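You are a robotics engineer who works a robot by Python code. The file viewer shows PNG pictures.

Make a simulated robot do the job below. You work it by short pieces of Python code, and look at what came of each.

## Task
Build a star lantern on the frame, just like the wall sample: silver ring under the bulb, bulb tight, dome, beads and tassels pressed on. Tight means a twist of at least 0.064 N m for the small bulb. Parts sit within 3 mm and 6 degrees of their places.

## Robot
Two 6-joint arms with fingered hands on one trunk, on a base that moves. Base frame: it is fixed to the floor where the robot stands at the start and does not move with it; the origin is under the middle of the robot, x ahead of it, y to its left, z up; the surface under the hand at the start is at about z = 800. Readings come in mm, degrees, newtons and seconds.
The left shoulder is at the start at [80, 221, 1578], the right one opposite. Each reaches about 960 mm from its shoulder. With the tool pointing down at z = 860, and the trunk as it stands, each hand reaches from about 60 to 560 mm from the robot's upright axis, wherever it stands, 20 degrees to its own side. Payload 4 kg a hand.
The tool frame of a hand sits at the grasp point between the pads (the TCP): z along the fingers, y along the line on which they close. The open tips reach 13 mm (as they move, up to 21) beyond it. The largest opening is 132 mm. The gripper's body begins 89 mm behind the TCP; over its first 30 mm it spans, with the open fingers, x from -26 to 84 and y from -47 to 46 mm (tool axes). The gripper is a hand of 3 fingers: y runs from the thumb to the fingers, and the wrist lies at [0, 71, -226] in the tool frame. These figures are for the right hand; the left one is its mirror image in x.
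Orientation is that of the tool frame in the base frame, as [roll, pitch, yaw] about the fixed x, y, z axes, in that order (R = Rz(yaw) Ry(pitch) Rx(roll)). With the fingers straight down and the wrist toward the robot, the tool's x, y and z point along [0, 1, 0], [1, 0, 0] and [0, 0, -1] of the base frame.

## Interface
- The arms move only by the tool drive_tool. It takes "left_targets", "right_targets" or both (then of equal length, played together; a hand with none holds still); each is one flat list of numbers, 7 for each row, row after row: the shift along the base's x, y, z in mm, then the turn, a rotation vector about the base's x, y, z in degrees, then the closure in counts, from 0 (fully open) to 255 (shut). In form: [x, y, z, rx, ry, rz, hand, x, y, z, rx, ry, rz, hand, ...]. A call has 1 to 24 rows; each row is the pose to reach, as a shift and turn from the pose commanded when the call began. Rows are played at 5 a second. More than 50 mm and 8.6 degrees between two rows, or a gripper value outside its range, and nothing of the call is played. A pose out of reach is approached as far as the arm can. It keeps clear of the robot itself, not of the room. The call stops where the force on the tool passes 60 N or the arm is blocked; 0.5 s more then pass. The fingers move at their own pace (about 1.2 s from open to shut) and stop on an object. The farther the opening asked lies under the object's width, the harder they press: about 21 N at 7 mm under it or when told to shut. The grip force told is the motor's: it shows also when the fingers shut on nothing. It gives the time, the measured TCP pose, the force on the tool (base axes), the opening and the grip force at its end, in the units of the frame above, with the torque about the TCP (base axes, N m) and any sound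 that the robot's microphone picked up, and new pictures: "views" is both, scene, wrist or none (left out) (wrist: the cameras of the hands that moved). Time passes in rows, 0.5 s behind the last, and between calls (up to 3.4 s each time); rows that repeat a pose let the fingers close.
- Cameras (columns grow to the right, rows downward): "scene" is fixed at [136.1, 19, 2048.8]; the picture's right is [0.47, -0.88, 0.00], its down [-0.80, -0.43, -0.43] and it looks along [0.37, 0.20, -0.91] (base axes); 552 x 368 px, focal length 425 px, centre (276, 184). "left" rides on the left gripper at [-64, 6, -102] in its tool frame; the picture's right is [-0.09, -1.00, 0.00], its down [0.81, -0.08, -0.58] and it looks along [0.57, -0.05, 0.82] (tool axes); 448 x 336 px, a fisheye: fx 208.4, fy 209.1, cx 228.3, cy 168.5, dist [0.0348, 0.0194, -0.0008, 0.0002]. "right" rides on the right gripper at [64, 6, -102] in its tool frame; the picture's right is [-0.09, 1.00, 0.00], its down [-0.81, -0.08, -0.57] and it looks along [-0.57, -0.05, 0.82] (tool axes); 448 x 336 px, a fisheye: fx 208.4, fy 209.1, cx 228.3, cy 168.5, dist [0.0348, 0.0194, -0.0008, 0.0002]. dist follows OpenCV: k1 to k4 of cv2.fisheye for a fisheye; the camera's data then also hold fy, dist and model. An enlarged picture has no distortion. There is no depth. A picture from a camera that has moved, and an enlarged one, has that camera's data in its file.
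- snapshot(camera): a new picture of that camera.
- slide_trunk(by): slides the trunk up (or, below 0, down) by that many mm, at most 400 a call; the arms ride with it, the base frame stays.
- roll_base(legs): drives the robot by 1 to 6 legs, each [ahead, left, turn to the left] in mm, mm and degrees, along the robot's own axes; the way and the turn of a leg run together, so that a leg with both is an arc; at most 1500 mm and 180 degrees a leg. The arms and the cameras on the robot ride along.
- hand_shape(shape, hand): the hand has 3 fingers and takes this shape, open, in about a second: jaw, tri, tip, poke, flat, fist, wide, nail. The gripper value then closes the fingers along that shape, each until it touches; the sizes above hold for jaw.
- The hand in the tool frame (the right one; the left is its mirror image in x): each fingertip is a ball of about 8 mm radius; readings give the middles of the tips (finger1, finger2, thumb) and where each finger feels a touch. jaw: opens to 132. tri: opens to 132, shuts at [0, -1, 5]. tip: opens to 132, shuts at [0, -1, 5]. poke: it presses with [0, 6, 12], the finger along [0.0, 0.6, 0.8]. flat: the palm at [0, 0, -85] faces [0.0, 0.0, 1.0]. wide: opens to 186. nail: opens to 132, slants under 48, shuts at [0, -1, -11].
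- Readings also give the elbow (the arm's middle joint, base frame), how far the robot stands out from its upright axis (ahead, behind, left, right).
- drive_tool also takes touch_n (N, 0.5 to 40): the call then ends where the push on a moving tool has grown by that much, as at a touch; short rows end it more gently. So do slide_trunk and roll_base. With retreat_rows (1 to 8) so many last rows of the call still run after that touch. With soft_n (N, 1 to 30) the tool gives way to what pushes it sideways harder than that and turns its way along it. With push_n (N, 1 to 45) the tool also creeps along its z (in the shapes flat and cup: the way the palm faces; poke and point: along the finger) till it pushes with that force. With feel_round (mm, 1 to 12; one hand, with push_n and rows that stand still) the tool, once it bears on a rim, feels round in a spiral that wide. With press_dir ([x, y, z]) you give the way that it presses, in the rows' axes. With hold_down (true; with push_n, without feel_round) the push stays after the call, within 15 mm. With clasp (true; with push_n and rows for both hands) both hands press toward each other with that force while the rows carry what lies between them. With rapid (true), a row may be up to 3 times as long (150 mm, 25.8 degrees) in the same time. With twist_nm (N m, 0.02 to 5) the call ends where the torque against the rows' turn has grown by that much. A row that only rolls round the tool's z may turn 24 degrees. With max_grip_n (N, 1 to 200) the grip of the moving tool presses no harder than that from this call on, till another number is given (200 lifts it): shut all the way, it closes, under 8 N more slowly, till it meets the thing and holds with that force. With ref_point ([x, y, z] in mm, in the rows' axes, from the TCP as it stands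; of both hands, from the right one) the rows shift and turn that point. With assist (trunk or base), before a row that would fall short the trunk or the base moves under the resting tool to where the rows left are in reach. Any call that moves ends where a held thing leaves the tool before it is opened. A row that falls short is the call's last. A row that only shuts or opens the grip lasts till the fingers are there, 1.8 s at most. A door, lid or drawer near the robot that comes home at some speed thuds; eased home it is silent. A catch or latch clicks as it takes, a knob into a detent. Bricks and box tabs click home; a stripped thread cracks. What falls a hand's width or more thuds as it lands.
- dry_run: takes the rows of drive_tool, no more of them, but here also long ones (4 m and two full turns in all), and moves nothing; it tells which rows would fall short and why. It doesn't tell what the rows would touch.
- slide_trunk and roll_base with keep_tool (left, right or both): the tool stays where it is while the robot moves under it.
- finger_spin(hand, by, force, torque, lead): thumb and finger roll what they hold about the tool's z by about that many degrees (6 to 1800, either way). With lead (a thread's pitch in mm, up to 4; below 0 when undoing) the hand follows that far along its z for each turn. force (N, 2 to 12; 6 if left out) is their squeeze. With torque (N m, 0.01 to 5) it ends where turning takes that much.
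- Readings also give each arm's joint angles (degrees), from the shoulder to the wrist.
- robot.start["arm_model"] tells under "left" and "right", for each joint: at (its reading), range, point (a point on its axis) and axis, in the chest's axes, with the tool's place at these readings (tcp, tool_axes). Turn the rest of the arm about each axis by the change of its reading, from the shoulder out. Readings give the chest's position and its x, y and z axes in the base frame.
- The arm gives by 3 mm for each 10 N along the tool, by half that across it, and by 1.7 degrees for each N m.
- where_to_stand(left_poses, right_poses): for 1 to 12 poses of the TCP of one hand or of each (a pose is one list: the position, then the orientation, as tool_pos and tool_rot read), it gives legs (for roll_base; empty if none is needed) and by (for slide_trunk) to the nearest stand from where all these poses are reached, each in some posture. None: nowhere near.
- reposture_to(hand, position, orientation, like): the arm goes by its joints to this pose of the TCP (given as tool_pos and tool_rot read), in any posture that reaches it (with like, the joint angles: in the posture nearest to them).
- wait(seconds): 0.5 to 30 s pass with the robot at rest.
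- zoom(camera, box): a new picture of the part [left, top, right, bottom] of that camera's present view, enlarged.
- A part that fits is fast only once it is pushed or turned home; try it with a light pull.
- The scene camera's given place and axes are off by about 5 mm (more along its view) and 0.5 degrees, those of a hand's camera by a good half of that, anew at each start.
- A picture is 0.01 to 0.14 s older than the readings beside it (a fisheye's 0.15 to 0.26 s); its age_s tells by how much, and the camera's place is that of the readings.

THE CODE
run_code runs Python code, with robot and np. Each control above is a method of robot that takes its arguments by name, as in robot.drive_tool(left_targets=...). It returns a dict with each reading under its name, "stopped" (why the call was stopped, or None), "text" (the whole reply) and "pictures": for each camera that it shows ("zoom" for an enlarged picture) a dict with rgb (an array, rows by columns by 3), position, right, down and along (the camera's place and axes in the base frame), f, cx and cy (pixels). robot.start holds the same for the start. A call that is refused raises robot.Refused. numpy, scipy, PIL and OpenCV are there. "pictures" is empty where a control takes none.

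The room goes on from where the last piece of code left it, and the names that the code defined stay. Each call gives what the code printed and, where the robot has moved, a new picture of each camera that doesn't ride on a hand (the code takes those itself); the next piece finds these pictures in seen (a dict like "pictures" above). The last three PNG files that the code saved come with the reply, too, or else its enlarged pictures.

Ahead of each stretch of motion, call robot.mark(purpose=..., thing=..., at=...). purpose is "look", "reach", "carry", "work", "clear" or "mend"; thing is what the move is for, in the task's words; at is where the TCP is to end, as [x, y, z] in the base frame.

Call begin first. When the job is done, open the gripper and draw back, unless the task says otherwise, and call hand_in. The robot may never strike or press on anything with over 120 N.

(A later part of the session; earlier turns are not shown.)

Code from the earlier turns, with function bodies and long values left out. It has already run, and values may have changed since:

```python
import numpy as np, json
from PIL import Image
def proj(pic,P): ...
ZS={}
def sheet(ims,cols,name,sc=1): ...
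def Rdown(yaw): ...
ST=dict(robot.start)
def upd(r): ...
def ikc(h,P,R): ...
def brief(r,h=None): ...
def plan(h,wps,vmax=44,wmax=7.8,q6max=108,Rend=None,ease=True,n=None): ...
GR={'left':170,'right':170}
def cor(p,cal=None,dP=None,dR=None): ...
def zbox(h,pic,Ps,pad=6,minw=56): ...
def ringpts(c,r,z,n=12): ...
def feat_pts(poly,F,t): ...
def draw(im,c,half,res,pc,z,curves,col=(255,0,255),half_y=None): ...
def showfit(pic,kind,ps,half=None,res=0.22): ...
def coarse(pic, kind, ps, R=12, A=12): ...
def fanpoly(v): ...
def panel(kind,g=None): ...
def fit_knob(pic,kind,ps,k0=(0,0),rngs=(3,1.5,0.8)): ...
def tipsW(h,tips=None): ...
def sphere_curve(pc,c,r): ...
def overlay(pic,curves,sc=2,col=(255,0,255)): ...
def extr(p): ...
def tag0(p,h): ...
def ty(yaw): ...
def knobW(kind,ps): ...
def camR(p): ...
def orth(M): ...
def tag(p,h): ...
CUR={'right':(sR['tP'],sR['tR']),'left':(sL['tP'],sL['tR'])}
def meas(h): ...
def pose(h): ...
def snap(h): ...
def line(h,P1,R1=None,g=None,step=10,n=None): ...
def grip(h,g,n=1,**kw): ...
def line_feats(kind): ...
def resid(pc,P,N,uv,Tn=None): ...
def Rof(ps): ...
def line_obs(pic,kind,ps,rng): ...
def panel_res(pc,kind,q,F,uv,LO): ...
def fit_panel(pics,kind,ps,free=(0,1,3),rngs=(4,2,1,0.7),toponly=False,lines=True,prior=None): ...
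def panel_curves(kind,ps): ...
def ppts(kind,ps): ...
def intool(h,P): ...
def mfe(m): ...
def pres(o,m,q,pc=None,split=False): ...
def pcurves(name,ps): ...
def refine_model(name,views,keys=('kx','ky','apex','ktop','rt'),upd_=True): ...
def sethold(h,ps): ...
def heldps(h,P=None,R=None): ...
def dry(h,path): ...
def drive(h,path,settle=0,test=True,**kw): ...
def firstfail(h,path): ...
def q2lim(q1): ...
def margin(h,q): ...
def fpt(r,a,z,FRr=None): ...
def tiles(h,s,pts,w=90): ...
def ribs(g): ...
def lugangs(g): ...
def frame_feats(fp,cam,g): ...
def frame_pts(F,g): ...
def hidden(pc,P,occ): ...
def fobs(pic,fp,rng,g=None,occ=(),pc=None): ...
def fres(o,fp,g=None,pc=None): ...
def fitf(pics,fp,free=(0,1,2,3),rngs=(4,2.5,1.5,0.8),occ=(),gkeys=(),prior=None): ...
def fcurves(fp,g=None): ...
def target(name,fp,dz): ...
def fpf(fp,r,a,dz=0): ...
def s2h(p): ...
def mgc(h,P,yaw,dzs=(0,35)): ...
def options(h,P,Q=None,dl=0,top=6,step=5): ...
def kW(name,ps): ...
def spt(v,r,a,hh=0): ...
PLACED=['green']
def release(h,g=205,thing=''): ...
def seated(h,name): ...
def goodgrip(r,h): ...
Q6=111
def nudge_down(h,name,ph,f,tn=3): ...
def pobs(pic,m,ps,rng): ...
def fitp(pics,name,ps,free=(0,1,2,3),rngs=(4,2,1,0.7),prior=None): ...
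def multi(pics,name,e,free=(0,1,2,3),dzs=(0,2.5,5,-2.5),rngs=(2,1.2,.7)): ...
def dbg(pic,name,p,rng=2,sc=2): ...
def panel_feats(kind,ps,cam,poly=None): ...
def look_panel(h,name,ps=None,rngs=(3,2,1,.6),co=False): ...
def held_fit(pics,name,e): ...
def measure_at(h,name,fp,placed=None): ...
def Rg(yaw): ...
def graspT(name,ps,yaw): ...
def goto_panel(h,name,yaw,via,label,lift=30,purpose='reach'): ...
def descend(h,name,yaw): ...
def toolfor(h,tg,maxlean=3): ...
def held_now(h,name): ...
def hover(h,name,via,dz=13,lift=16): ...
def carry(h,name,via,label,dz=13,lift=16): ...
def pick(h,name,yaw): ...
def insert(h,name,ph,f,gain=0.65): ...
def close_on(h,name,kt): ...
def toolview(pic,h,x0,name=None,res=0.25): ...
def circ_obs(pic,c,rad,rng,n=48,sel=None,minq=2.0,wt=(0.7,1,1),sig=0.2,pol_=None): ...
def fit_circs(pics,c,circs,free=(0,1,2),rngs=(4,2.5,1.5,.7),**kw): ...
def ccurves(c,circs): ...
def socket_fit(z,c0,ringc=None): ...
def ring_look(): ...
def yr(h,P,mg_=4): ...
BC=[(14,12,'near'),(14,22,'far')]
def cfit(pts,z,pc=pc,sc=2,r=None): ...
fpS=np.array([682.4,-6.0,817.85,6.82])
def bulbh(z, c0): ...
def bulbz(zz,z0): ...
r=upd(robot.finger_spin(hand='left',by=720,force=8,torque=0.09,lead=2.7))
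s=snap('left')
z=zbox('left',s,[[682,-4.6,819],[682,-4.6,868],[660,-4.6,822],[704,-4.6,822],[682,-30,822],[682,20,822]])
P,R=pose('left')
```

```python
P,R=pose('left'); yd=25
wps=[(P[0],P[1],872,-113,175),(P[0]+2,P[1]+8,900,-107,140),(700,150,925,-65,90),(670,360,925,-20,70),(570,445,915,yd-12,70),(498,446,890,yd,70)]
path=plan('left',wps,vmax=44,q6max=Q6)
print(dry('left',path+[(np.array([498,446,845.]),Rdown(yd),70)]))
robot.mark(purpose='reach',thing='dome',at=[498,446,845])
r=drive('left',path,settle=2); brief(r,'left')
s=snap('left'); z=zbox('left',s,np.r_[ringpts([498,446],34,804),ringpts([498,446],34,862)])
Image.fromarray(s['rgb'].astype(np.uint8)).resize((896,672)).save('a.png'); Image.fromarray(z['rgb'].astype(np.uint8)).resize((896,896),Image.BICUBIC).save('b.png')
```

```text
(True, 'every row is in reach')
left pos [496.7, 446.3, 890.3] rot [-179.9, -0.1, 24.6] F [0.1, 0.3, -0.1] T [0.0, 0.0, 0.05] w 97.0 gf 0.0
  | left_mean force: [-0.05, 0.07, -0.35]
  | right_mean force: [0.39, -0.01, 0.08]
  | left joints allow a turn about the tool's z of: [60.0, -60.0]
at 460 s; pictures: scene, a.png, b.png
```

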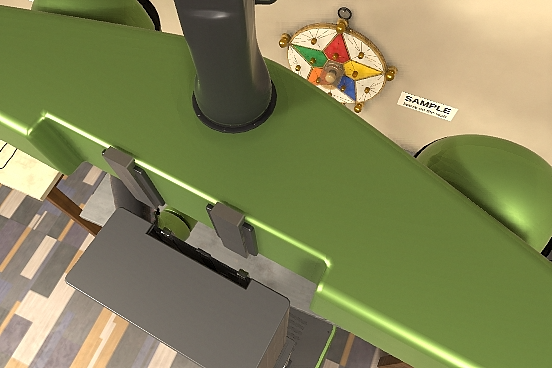

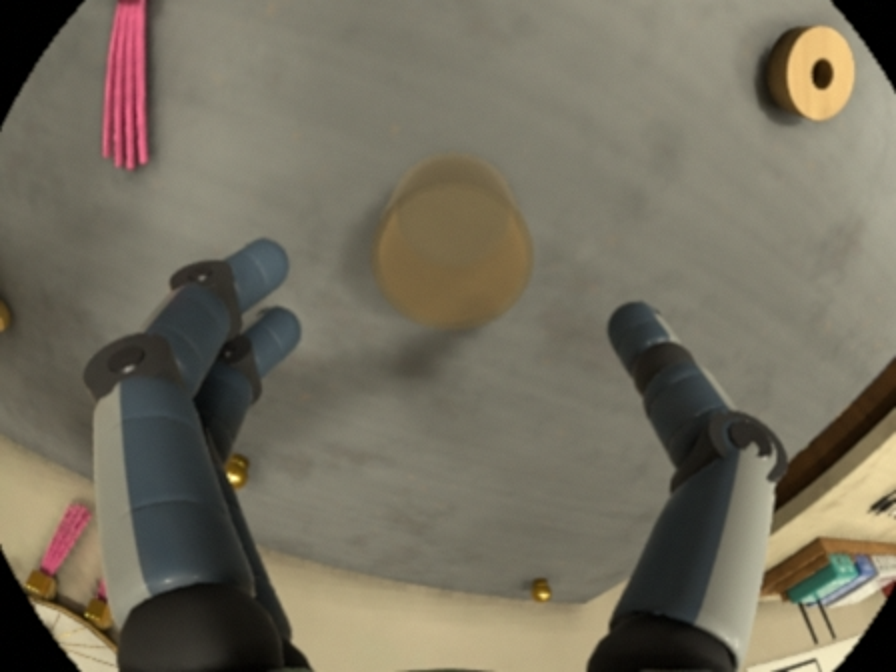

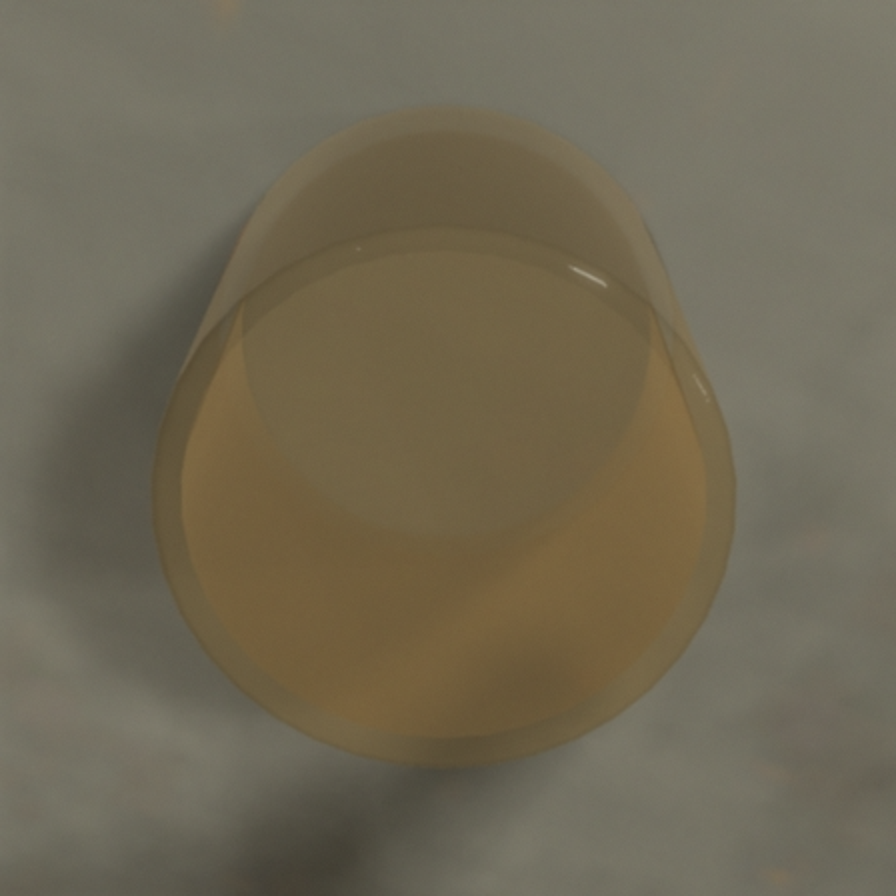

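```python
pc=cor(z)
topo=[(153,490),(170,405),(215,325),(300,262),(445,227),(560,247),(660,310),(720,405),(736,490),(715,605),(640,705),(545,755),(445,768),(330,748),(230,688),(170,590)]
topi=[(182,490),(445,251),(707,490),(445,738),(243,303),(651,303)]
boto=[(445,103),(360,121),(280,178),(235,245),(530,121),(605,175),(655,245)]
boti=[(445,131),(360,150),(290,205),(243,310),(530,150),(600,205),(651,310),(445,538),(300,470),(590,472)]
for zz in (856,859,862): print(zz,cfit(topo,zz,pc=pc),cfit(topi,zz,pc=pc)[0])
for zz in (800,802,804,806): print(zz,cfit(boto,zz,pc=pc),cfit(boti,zz,pc=pc))
BV={}
for n,p in dict(b4=(758,394,818),b5=(819,743,818),tas1=(490,275,812),b1=(414,277,818)).items():
    uv=proj(cor(s),p); print(n,uv)
    if 5<uv[0]<443 and 0<uv[1]<330: BV[n]=[zbox('left',s,[p],minw=56 if n!='tas1' else 110)]
sheet([v[0]['rgb'].astype(np.uint8) for v in BV.values()],3,'a.png')
```

```text
856 (array([496.8 , 444.37,  29.23]), np.float64(0.4492439050088386)) [495.12 443.47  26.58]
859 (array([495.57, 443.69,  28.58]), np.float64(0.4392312127874334)) [493.92 442.81  25.98]
862 (array([494.34, 443.01,  27.93]), np.float64(0.42921852055636833)) [492.73 442.15  25.39]
800 (array([497.3 , 444.28,  29.56]), np.float64(0.28087427419815825)) (array([497.3 , 444.42,  26.65]), np.float64(0.46461425161704994))
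802 (array([496.72, 443.96,  29.25]), np.float64(0.27792704605895935)) (array([496.72, 444.1 ,  26.37]), np.float64(0.4597390305039326))
804 (array([496.13, 443.65,  28.94]), np.float64(0.2749798179387888)) (array([496.13, 443.78,  26.09]), np.float64(0.45486380925798997))
806 (array([495.55, 443.33,  28.63]), np.float64(0.27203258978657274)) (array([495.55, 443.46,  25.81]), np.float64(0.4499885882618777))
b4 [118.38 241.6 ]
b5 [269.67 298.38]
tas1 [67.11 28.39]
b1 [ 93.12 -57.4 ]
at 460 s; pictures: a.png
```

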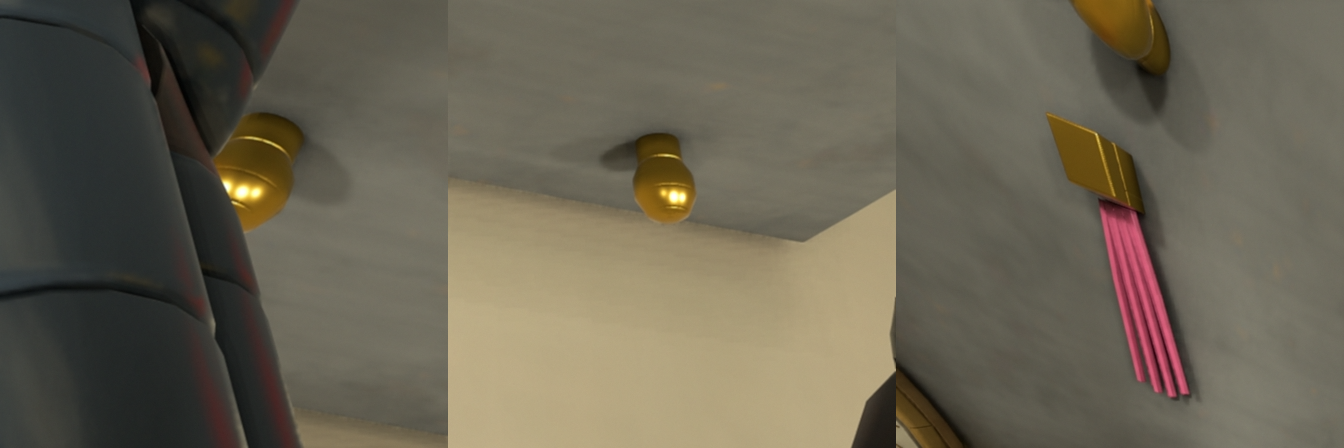

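```python
DOME=dict(c=np.array([496.15,443.85]),r=28.95,ri=26.1,H=53.4,z0=804)
T=np.r_[DOME['c'],844.5]-1.0*ty(yd)
robot.mark(purpose='reach',thing='dome',at=T.tolist())
path=line('left',T,Rdown(yd),g=100,n=4)
r=drive('left',path,settle=1,max_grip_n=16); brief(r,'left')
r=grip('left',255,2); brief(r,'left'); print(ST['left_fingertips'])
s=snap('left'); z=zbox('left',s,np.r_[ringpts([496,444],32,804),ringpts([496,444],32,858)])
Image.fromarray(s['rgb'].astype(np.uint8)).resize((896,672)).save('a.png'); Image.fromarray(z['rgb'].astype(np.uint8)).resize((896,896),Image.BICUBIC).save('b.png')
```

```text
left pos [495.5, 446.0, 844.2] rot [180.0, 0.0, 25.1] F [0.4, -0.4, 0.0] T [-0.03, 0.01, -0.02] w 80.2 gf 0.0
  | left joints allow a turn about the tool's z of: [70.0, -170.0]
left pos [495.6, 446.0, 844.1] rot [180.0, 0.0, 25.1] F [-0.3, 0.4, -0.3] T [0.01, 0.01, -0.04] w 49.9 gf 16.0
  | left_mean force: [-0.1, -0.03, 0.06]
  | left_touch: [[-9.0, 27.9, 4.5], [9.4, 28.3, 5.5], [-0.2, -27.4, 4.2]]
  | right_mean force: [-0.04, 0.04, 0.27]
  | left joints allow a turn about the tool's z of: [70.0, -170.0]
[[-12.0, 33.6, 5.8], [12.5, 32.9, 5.2], [-0.7, -33.4, 4.3]]
at 464 s; pictures: scene, a.png, b.png
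```

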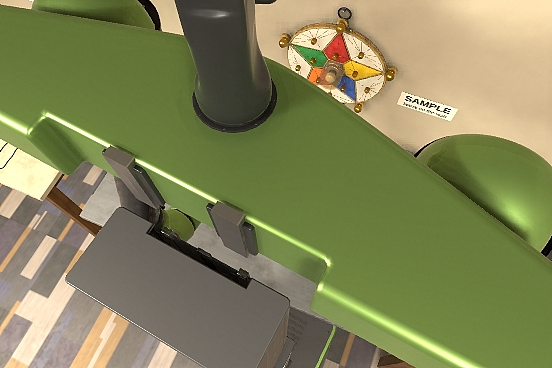

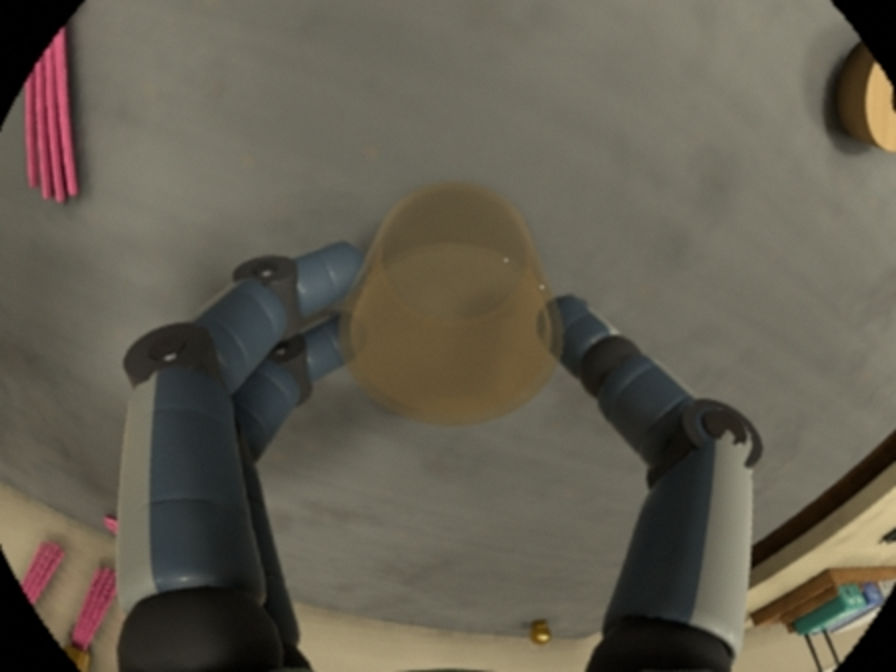

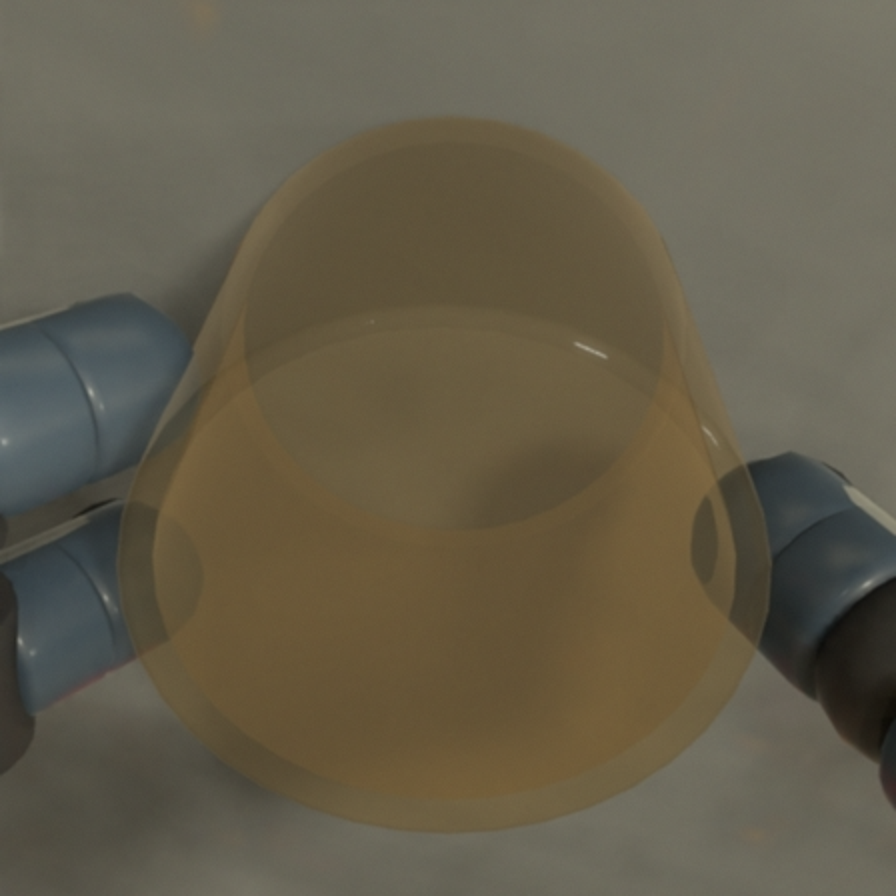

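```python
pc=cor(z); P,R=pose('left')
topo=[(118,570),(135,480),(190,400),(310,326),(440,305),(570,328),(700,410),(755,495),(771,570),(750,660),(660,765),(550,820),(445,833),(320,814),(210,750),(135,655)]
boto=[(452,116),(360,135),(285,185),(240,248),(540,133),(615,180),(665,243)]
boti=[(452,141),(365,160),(295,210),(244,330),(540,160),(610,208),(665,330),(455,533),(300,468),(610,468)]
for zz in (856,857.4,859): v,e=cfit(topo,zz,pc=pc); print(zz,v,e,intool('left',[v[0],v[1],zz]))
for zz in (802,804,806): v,e=cfit(boti,zz,pc=pc); v2,e2=cfit(boto,zz,pc=pc); print(zz,v,e,v2,intool('left',[v[0],v[1],zz]))
yawS=-60; T=np.array([682.4,-5.5,914])-Rdown(yawS)@np.array([0,1.0,0])
wps=[(P[0]+3,P[1],865,25,255),(570,445,905,13,255),(675,360,930,-14,255),(700,150,932,-42,255),(T[0]+2,T[1]+22,924,-58,255),(T[0],T[1],T[2],yawS,255)]
path=plan('left',wps,vmax=38,q6max=Q6); print(len(path),dry('left',path))
robot.mark(purpose='carry',thing='dome',at=[682.4,-5,852])
r=drive('left',path,settle=2); brief(r,'left')
s=snap('left'); P,R=pose('left'); z=zbox('left',s,np.r_[ringpts([682.4,-5.5],32,815),ringpts([682.4,-5.5],32,P[2]+14)])
Image.fromarray(s['rgb'].astype(np.uint8)).resize((896,672)).save('a.png'); Image.fromarray(z['rgb'].astype(np.uint8)).resize((896,896),Image.BICUBIC).save('b.png')
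```

```text
856 [499.13 444.9   29.46] 0.2349159024056 [  1.54   1.3  -11.82]
857.4 [498.21 444.39  28.99] 0.2311357307628299 [  0.5    1.37 -13.22]
859 [497.16 443.8   28.45] 0.22681553460668624 [ -0.69   1.46 -14.82]
802 [498.51 445.54  26.89] 0.13826916475465723 [498.5  445.43  29.61] [ 1.11  0.46 42.18]
804 [497.71 445.08  26.51] 0.13630792739974495 [497.7  444.97  29.19] [ 0.19  0.53 40.18]
806 [496.91 444.62  26.12] 0.13434668996284316 [496.9  444.51  28.77] [-0.72  0.61 38.18]
18 (True, 'every row is in reach')
left pos [683.5, -4.7, 910.5] rot [179.9, 0.5, -60.1] F [0.1, 0.8, -0.4] T [0.0, -0.01, -0.01] w 49.2 gf 16.2
  | left_mean force: [0.01, -0.08, -0.78]
  | left_touch: [[-9.0, 25.7, 4.8], [10.3, 27.7, 4.8], [1.4, -27.2, 4.5]]
  | right_mean force: [-0.2, 0.01, -0.16]
  | left joints allow a turn about the tool's z of: [70.0, -80.0]
at 468 s; pictures: scene, a.png, b.png
```

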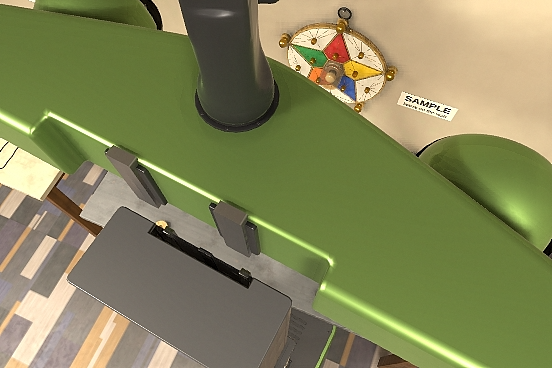

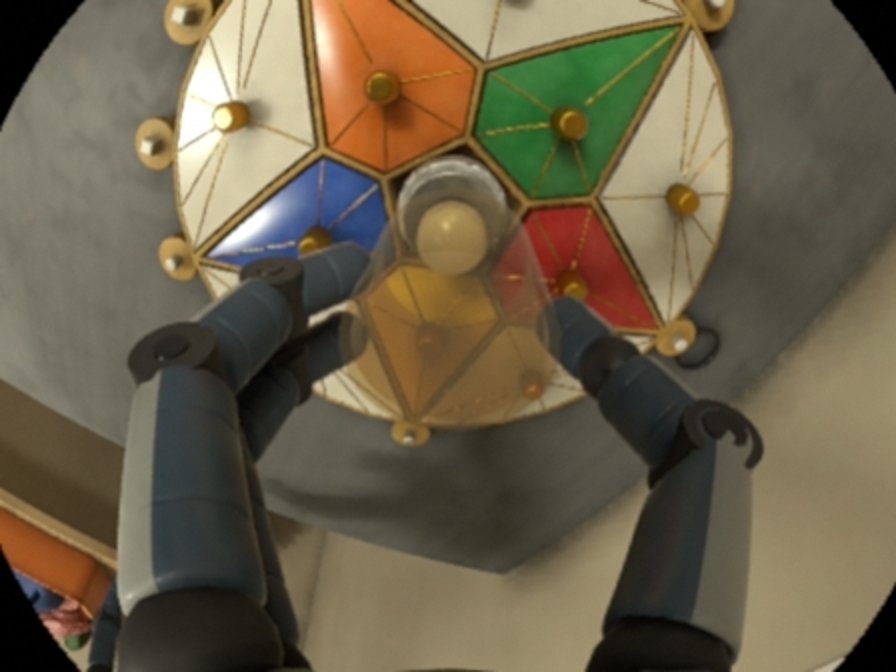

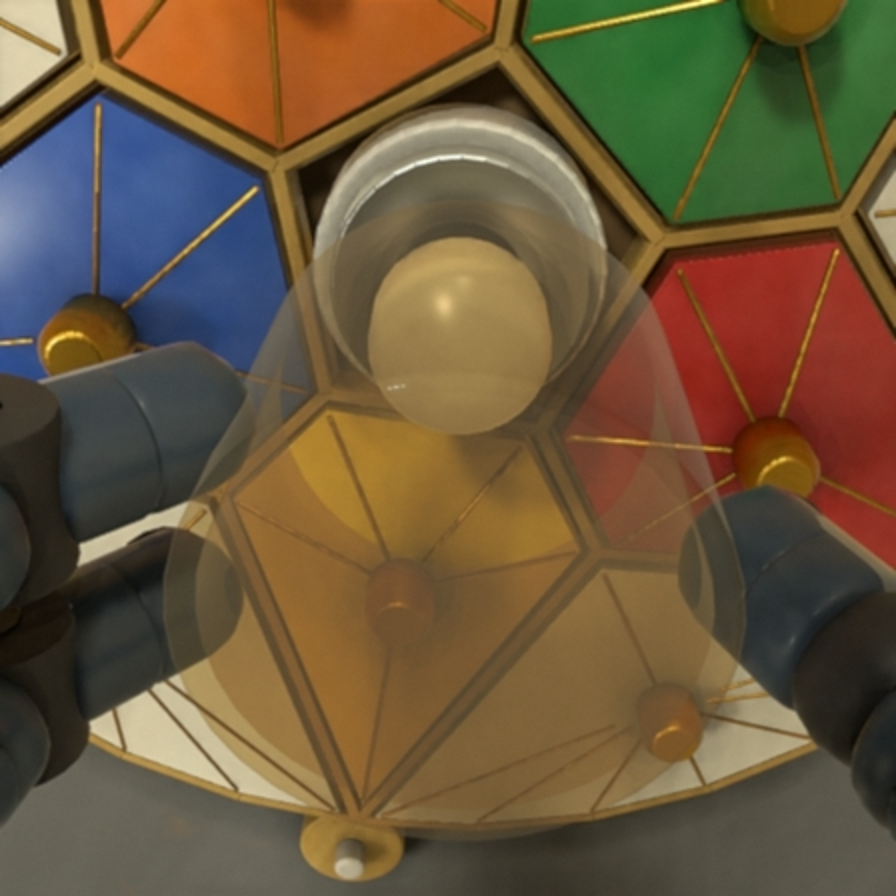

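```python
V=[s]+tiles('left',s,[fpf(fpS,r_,a_) for r_,a_ in [(0,0),(60,36),(60,108),(60,180),(60,252),(60,324),(150,0),(150,72),(150,144),(150,216),(150,288),(150,180),(140,108),(140,36)]])
fp,q=fitf(V,fpS,occ=[(n,target(n,fpS,1)) for n in PLACED]); print(fp,q)
zs=zbox('left',s,np.r_[ringpts([682.4,-5.5],28,815),ringpts([682.4,-5.5],30,P[2]-40)],pad=2)
cw,q=fit_circs([zs],[fp[0],fp[1],fp[2]],[(25.7,2.5,'near')],free=(0,1),rngs=(2,1.2,.7)); print(cw,q)
c0=P+R@np.array([0,0.8,40.4])
cd,q=fit_circs([zs],c0,[(29.0,0,'near'),(26.3,0,'near')],free=(0,1),rngs=(2,1.2,.7),minq=1); print(cd,q,intool('left',cd))
ct,q=fit_circs([z],P+R@np.array([0.5,1.3,-13.2]),[(29.0,0,None)],free=(0,1,2),rngs=(2,1.2,.7),minq=1); print(ct,q,intool('left',ct))
im=overlay(zs,ccurves(cw,[(25.7,2.5,0)])+ccurves(cd,[(29,0,0),(26.3,0,0)]),sc=2)
Image.fromarray(im).save('a.png'); Image.fromarray(zs['rgb'].astype(np.uint8)).resize((896,896),Image.BICUBIC).save('b.png')
```

```text
[680.36  -5.44 818.5    6.66] 295/365
[679.83  -3.33 818.5 ] 12/18
[682.3   -4.43 871.58] 11/21 [-0.81  0.6  40.4 ]
[682.89  -6.79 925.34] 17/31 [  1.19   1.46 -13.37]
at 468 s; pictures: a.png, b.png
```

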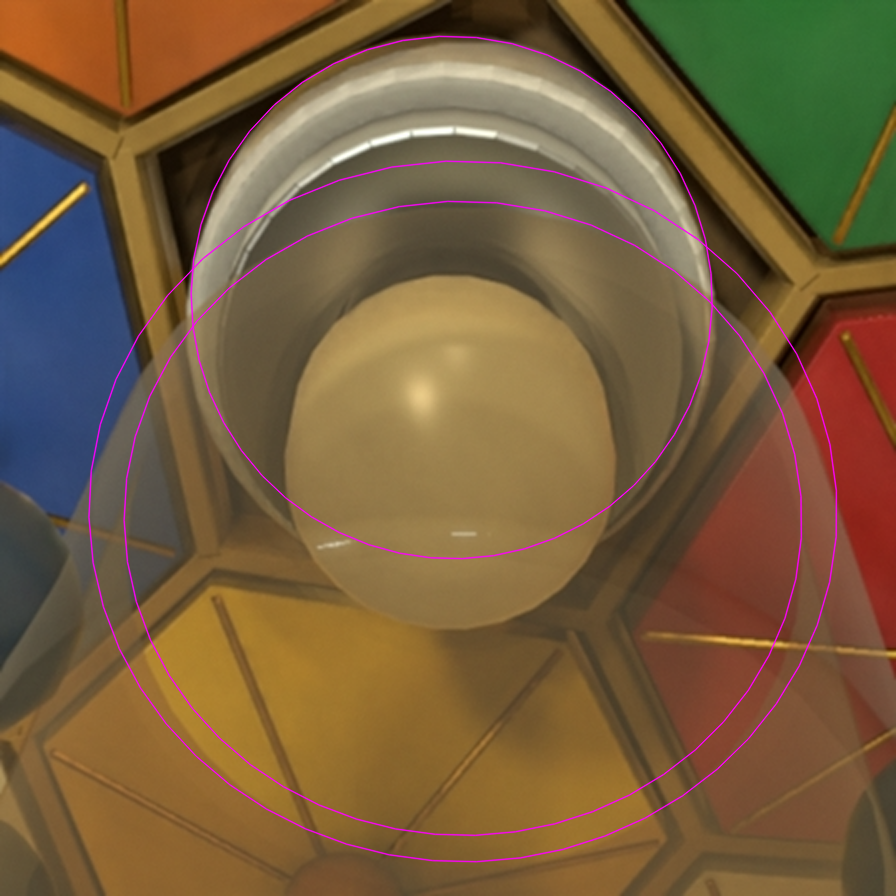

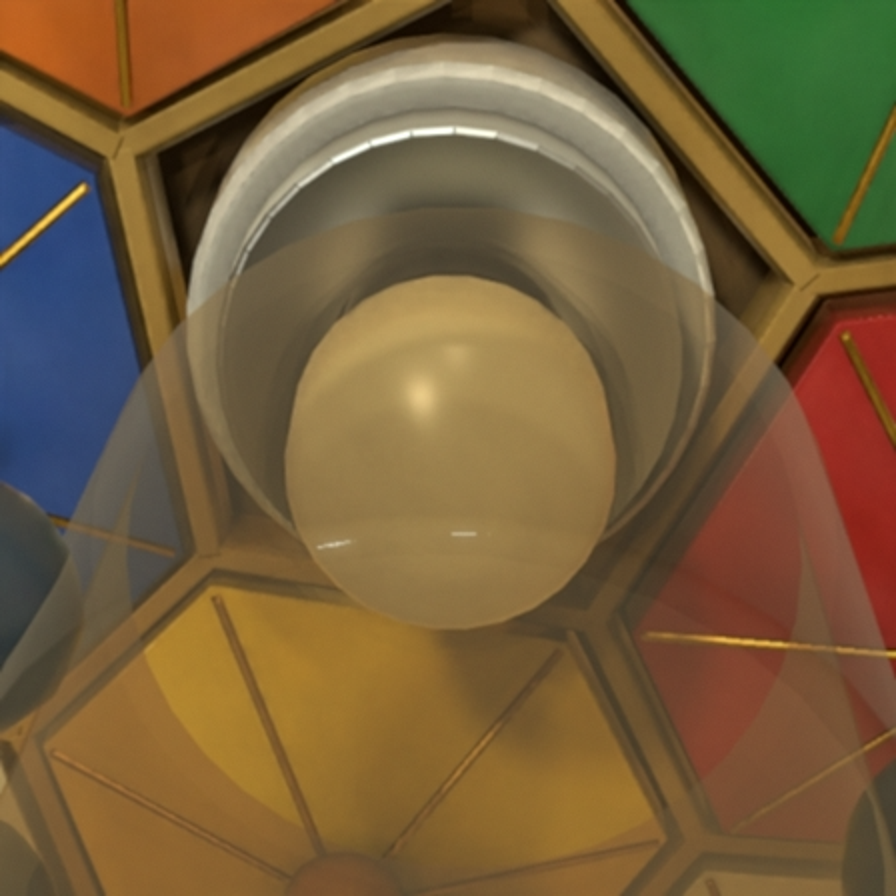

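```python
pcs=cor(zs); pc=cor(z)
boto=[(455,207),(380,213),(300,240),(240,274),(188,315),(140,378),(540,217),(620,243),(712,297),(775,368),(805,420)]
boti=[(130,560),(146,652),(200,748),(290,822),(800,540),(785,660),(740,740),(700,780)]
for zz in (869,871.5,874): 
    v,e=cfit(boto,zz,pc=pcs); v2,e2=cfit(boti,zz,pc=pcs); print(zz,v,e,intool('left',[v[0],v[1],zz]),'| inner',v2,e2,intool('left',[v2[0],v2[1],zz]))
topo=[(163,600),(175,530),(205,470),(745,620),(738,560),(715,500),(725,690),(500,838),(430,836),(172,665)]
for zz in (924,925.3,927): v,e=cfit(topo,zz,pc=pc); print(zz,v,e,intool('left',[v[0],v[1],zz]))
wb=[(187,320),(198,255),(240,175),(320,100),(450,62),(560,88),(650,160),(700,245),(715,320),(700,410),(660,485),(620,530),(200,410),(240,480),(285,525)]
for zz in (820,821.5,823): print(zz,cfit(wb,zz,pc=pcs))
im=z['rgb'].astype(float); im=np.clip((im-60)*2.2,0,255).astype(np.uint8)
Image.fromarray(overlay(dict(z,rgb=im),ccurves(ct,[(29,0,0)]),sc=2)).save('a.png')
```

```text
869 [684.77  -8.27  29.78] 0.1477782209427687 [ 3.76  0.36 42.95] | inner [685.08  -8.    26.88] 0.11397982128623241 [ 3.68 -0.04 42.95]
871.5 [684.11  -7.3   29.26] 0.14518371150649756 [ 2.58  0.46 40.46] | inner [684.41  -7.04  26.41] 0.11197870023318401 [ 2.51  0.07 40.46]
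874 [683.45  -6.34  28.74] 0.14258919328704067 [ 1.41  0.56 37.97] | inner [683.75  -6.08  25.94] 0.10997757677692022 [ 1.33  0.18 37.97]
924 [683.73  -8.4   29.47] 0.35760967134272903 [  3.01   1.54 -12.04]
925.3 [683.19  -7.58  29.03] 0.35229022070442895 [  2.02   1.6  -13.33]
927 [682.48  -6.52  28.45] 0.34533402059967244 [  0.73   1.69 -15.02]
820 (array([681.62,  -6.  ,  26.28]), np.float64(0.30117200763601915))
821.5 (array([681.36,  -5.59,  26.08]), np.float64(0.29881166247878355))
823 (array([681.09,  -5.18,  25.87]), np.float64(0.29645131740080544))
at 468 s; pictures: a.png
```

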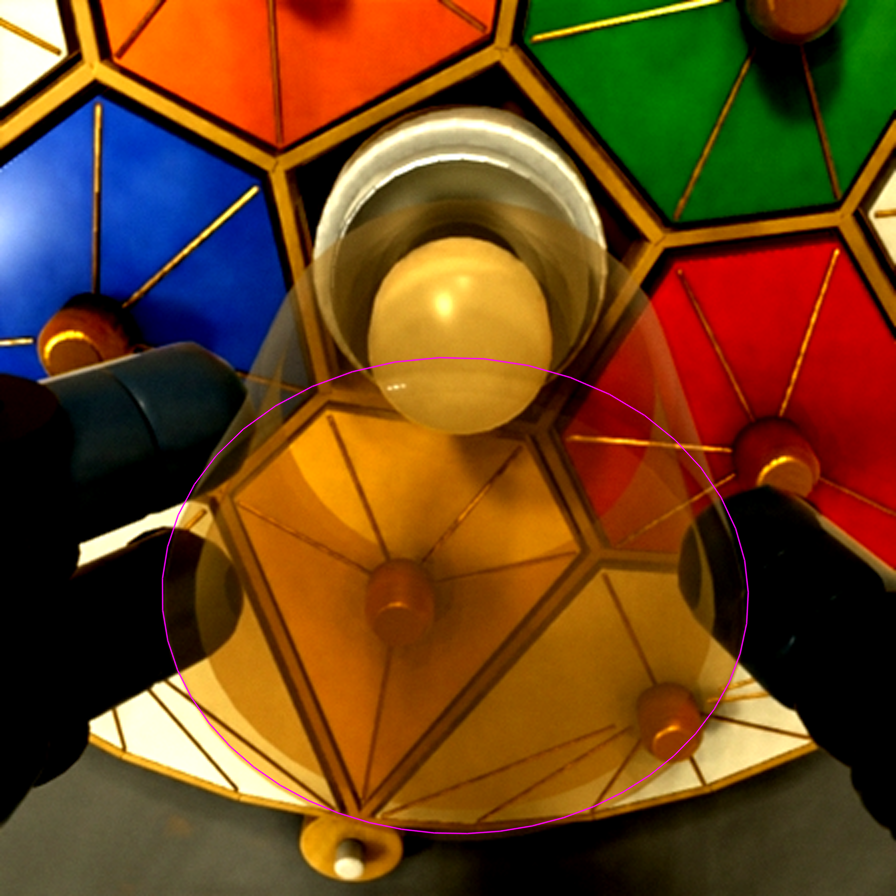

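```python
P,R=pose('left'); d=np.array([-2.8,1.7,0])*0.85
path=[(np.r_[P[:2]+d[:2]*a,zz],Rdown(yawS),255) for a,zz in [(0.9,905),(1,892),(1,879),(1,870),(1,866.5)]]
r=drive('left',path,settle=2,touch_n=3); brief(r,'left')
s=snap('left'); P,R=pose('left'); print(P)
zs=zbox('left',s,np.r_[ringpts([681.4,-5.5],30,815),ringpts([681.4,-5.5],30,P[2]-40)],pad=2)
z=zbox('left',s,np.r_[ringpts([682.4,-5.5],32,815),ringpts([682.4,-5.5],32,P[2]+14)])
Image.fromarray(z['rgb'].astype(np.uint8)).resize((896,896),Image.BICUBIC).save('a.png'); Image.fromarray(zs['rgb'].astype(np.uint8)).resize((896,896),Image.BICUBIC).save('b.png')
```

```text
left pos [680.6, -2.7, 866.5] rot [-179.7, -0.1, -60.1] F [0.1, 1.8, -0.7] T [0.01, 0.01, 0.02] w 49.1 gf 16.3
  | left_mean force: [0.13, 0.23, -0.66]
  | left_touch: [[-9.0, 26.0, 4.7], [10.5, 27.4, 5.2], [1.1, -27.2, 3.6]]
  | right_mean force: [0.0, -0.34, -0.03]
  | left joints allow a turn about the tool's z of: [70.0, -30.0]
[680.31  -3.97 867.25]
at 471 s; pictures: scene, a.png, b.png
```

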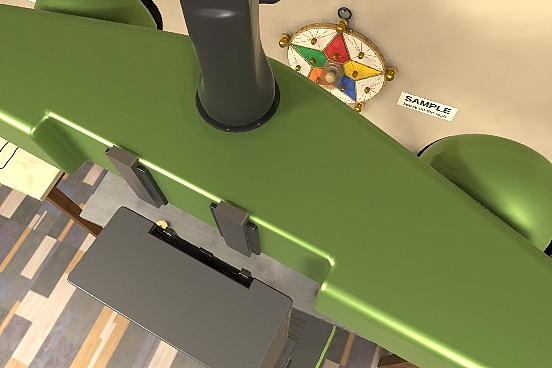

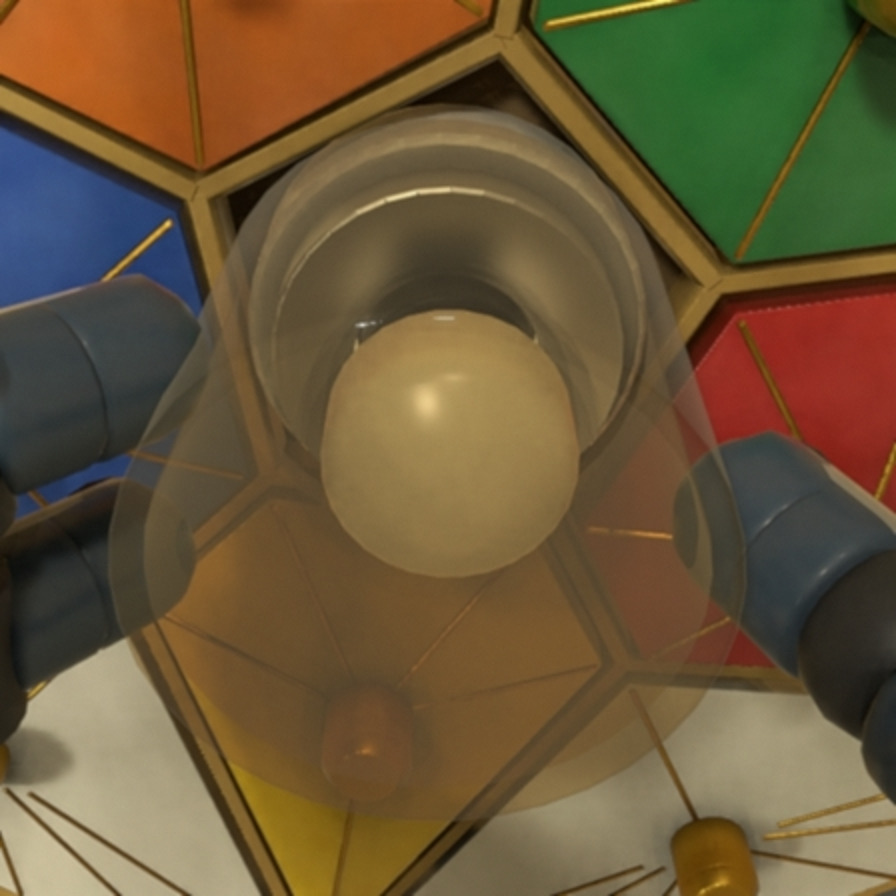

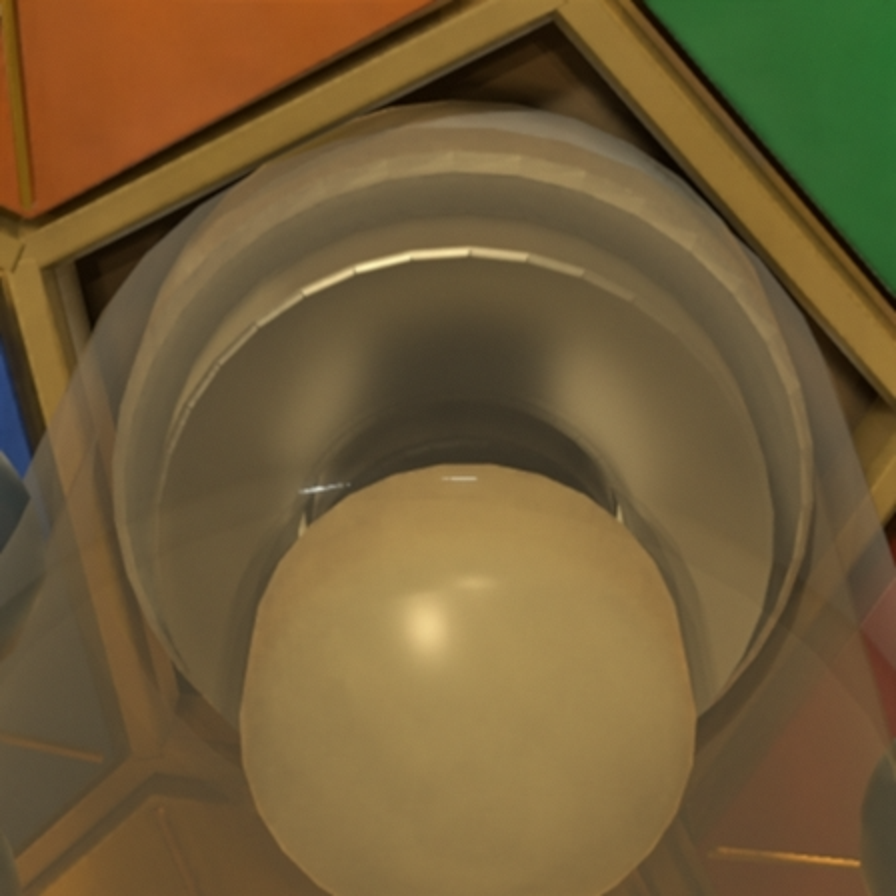

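```python
pcs=cor(zs); pc=cor(z)
boto=[(470,109),(380,120),(300,145),(235,185),(160,245),(100,315),(70,378),(545,113),(620,140),(690,186),(755,248),(805,318),(840,398)]
for zz in (825.5,826.8,828): 
    v,e=cfit(boto,zz,pc=pcs); print(zz,v,e,intool('left',[v[0],v[1],zz]))
wb=[(113,480),(120,410),(165,300),(235,225),(350,166),(460,151),(560,162),(680,225),(765,310),(805,400),(814,490),(795,590),(750,670),(125,565),(165,655),(205,705)]
for zz in (820,821.5,823): print(zz,cfit(wb,zz,pc=pcs))
topo=[(109,560),(118,490),(145,425),(745,570),(738,500),(715,440),(728,660),(660,745),(560,803),(440,822),(330,808),(235,763),(118,620)]
for zz in (879.5,880.6,882): v,e=cfit(topo,zz,pc=pc); print(zz,v,e,intool('left',[v[0],v[1],zz]))
```

```text
825.5 [681.08  -5.37  28.83] 0.5641398929215669 [ 1.51  0.19 41.75]
826.8 [680.72  -4.87  28.57] 0.5589238797396057 [ 0.91  0.25 40.45]
828 [680.4   -4.42  28.32] 0.5541091183982125 [ 0.36  0.3  39.25]
820 (array([682.74,  -6.67,  26.85]), np.float64(0.28061459253528653))
821.5 (array([682.33,  -6.11,  26.57]), np.float64(0.27773358519624125))
823 (array([681.92,  -5.55,  26.3 ]), np.float64(0.2748525686838441))
879.5 [680.81  -7.32  29.64] 0.6684742951458986 [  3.18   1.18 -12.25]
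880.6 [680.33  -6.62  29.26] 0.6599834947679817 [  2.33   1.24 -13.35]
882 [679.72  -5.72  28.78] 0.649177020313612 [  1.26   1.32 -14.76]
at 471 s; pictures: none, as the robot has not moved
```

```python
zz_=[zs]+[zbox('left',s,np.r_[ringpts([681.4,-5.5],30,815),ringpts([681.4,-5.5],30,P[2]-40)],pad=2) for i in range(3)]
av=np.mean([q['rgb'].astype(float) for q in zz_],0)
im=np.clip((av-35)*2.6,0,255).astype(np.uint8)
Image.fromarray(im).resize((1120,1120),Image.BICUBIC).save('a.png')
cdE=P+R@np.array([2.5,0.3,40.4])
Image.fromarray(overlay(dict(zs,rgb=im),ccurves(cdE,[(29.2,0,0),(26.4,0,0)]),sc=2.5)).save('b.png'); print(cdE)
```

```text
[681.47  -6.28 826.85]
at 471 s; pictures: a.png, b.png
```

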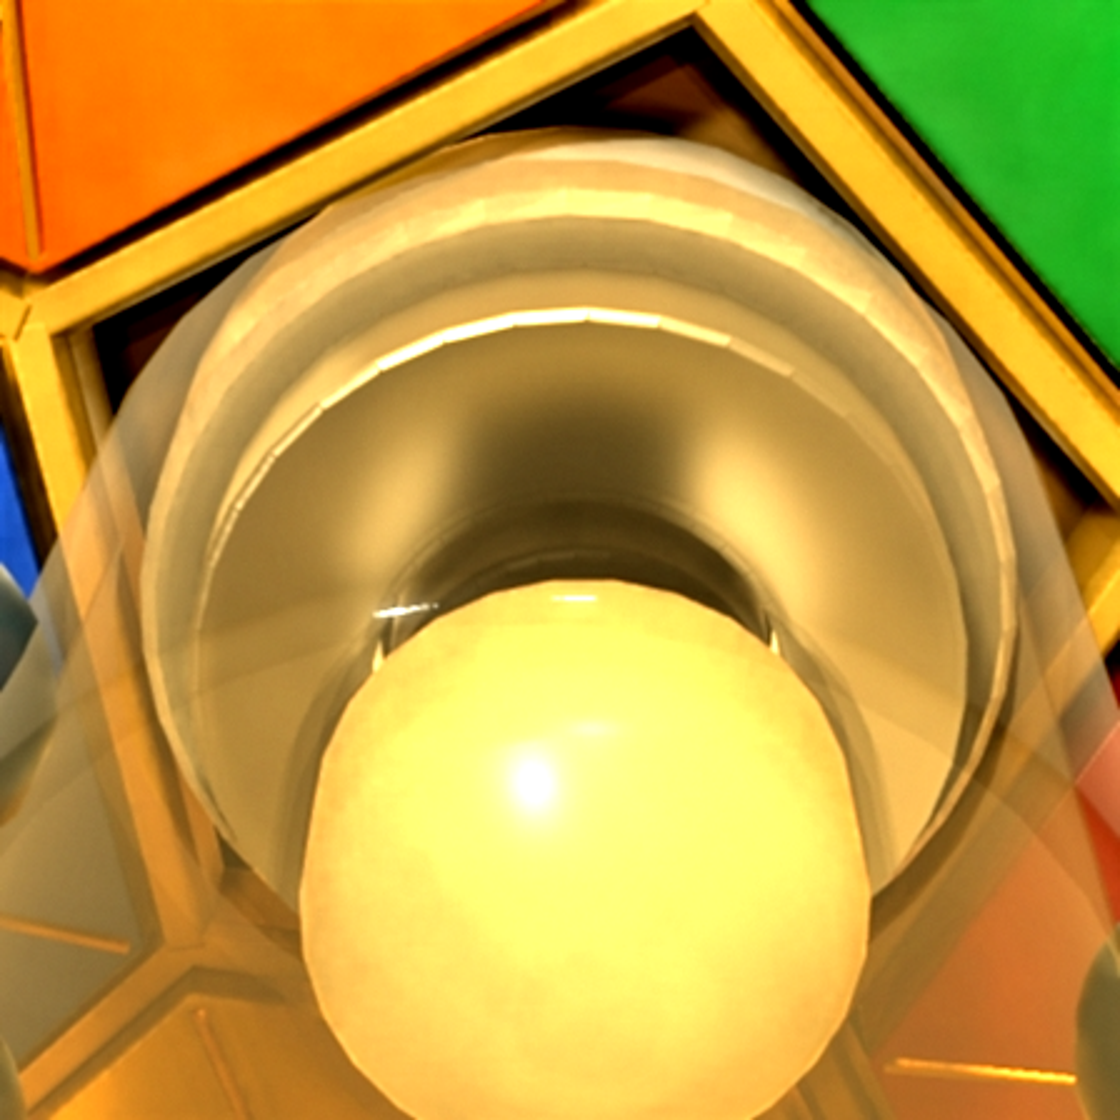

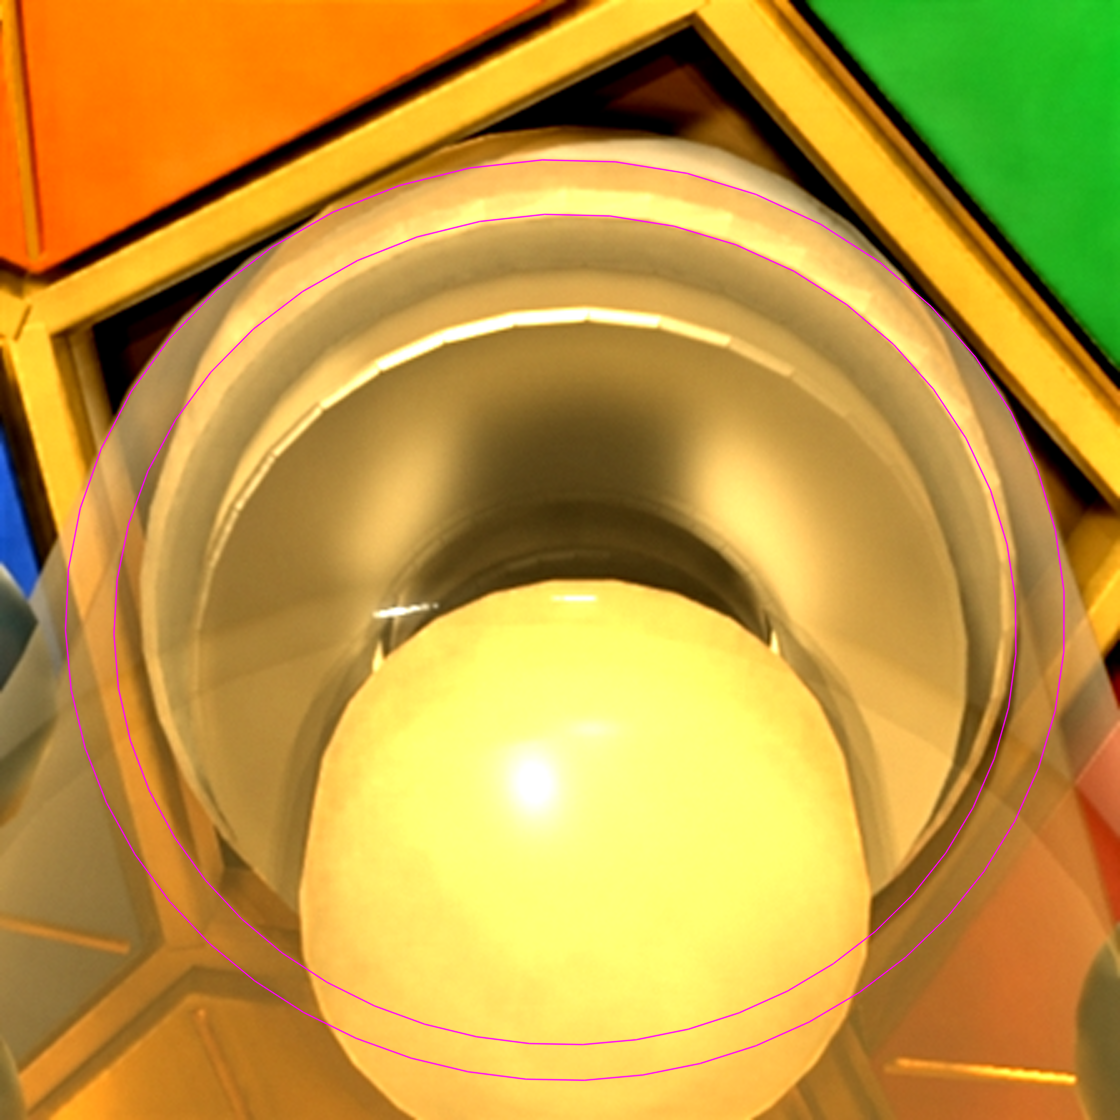

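```python
P,R=pose('left')
robot.mark(purpose='carry',thing='dome',at=[P[0]+0.5,P[1]+0.6,853])
path=[(np.array([P[0]+0.5,P[1]+0.6,zz]),R,255) for zz in np.arange(P[2]-1.5,846,-2.0)]
r=drive('left',path,touch_n=5); brief(r,'left')
r=upd(robot.wait(seconds=0.5)); brief(r,'left')
s=snap('left'); P,R=pose('left'); print(P)
z=zbox('left',s,np.r_[ringpts([682.4,-5.5],32,812),ringpts([682.4,-5.5],32,P[2]+14)])
Image.fromarray(z['rgb'].astype(np.uint8)).resize((896,896),Image.BICUBIC).save('a.png')
```

```text
left pos [679.9, -2.7, 858.2] rot [-179.8, 0.0, -60.1] F [-1.5, 0.7, 1.3] T [-0.04, 0.08, 0.01] w 49.1 gf 16.0
STOPPED: stopped in row 7 (left hand): the force on the tool changed by as much as was asked; the commanded pose now lies on the row's line, as far along as the tool got
  | left_touch: [[-9.4, 25.0, 5.0], [11.4, 26.9, 4.6], [0.9, -27.7, 3.8]]
  | left joints allow a turn about the tool's z of: [70.0, -20.0]
  | heard: snap
  | stopped in row 7 (left hand): the force on the tool changed by as much as was asked; the commanded pose now lies on the row's line, as far along as the tool got
left pos [679.9, -2.7, 858.3] rot [-179.8, -0.1, -60.1] F [-1.2, 1.3, 1.1] T [-0.03, 0.09, -0.02] w 49.1 gf 15.3
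  | left_mean force: [-1.2, 1.45, 0.82]
  | left_touch: [[-8.5, 24.8, 4.1], [10.8, 27.5, 4.6], [0.7, -27.2, 4.4]]
  | right_mean force: [0.18, -0.13, -0.17]
[680.87  -2.21 858.32]
at 473 s; pictures: scene, a.png
```

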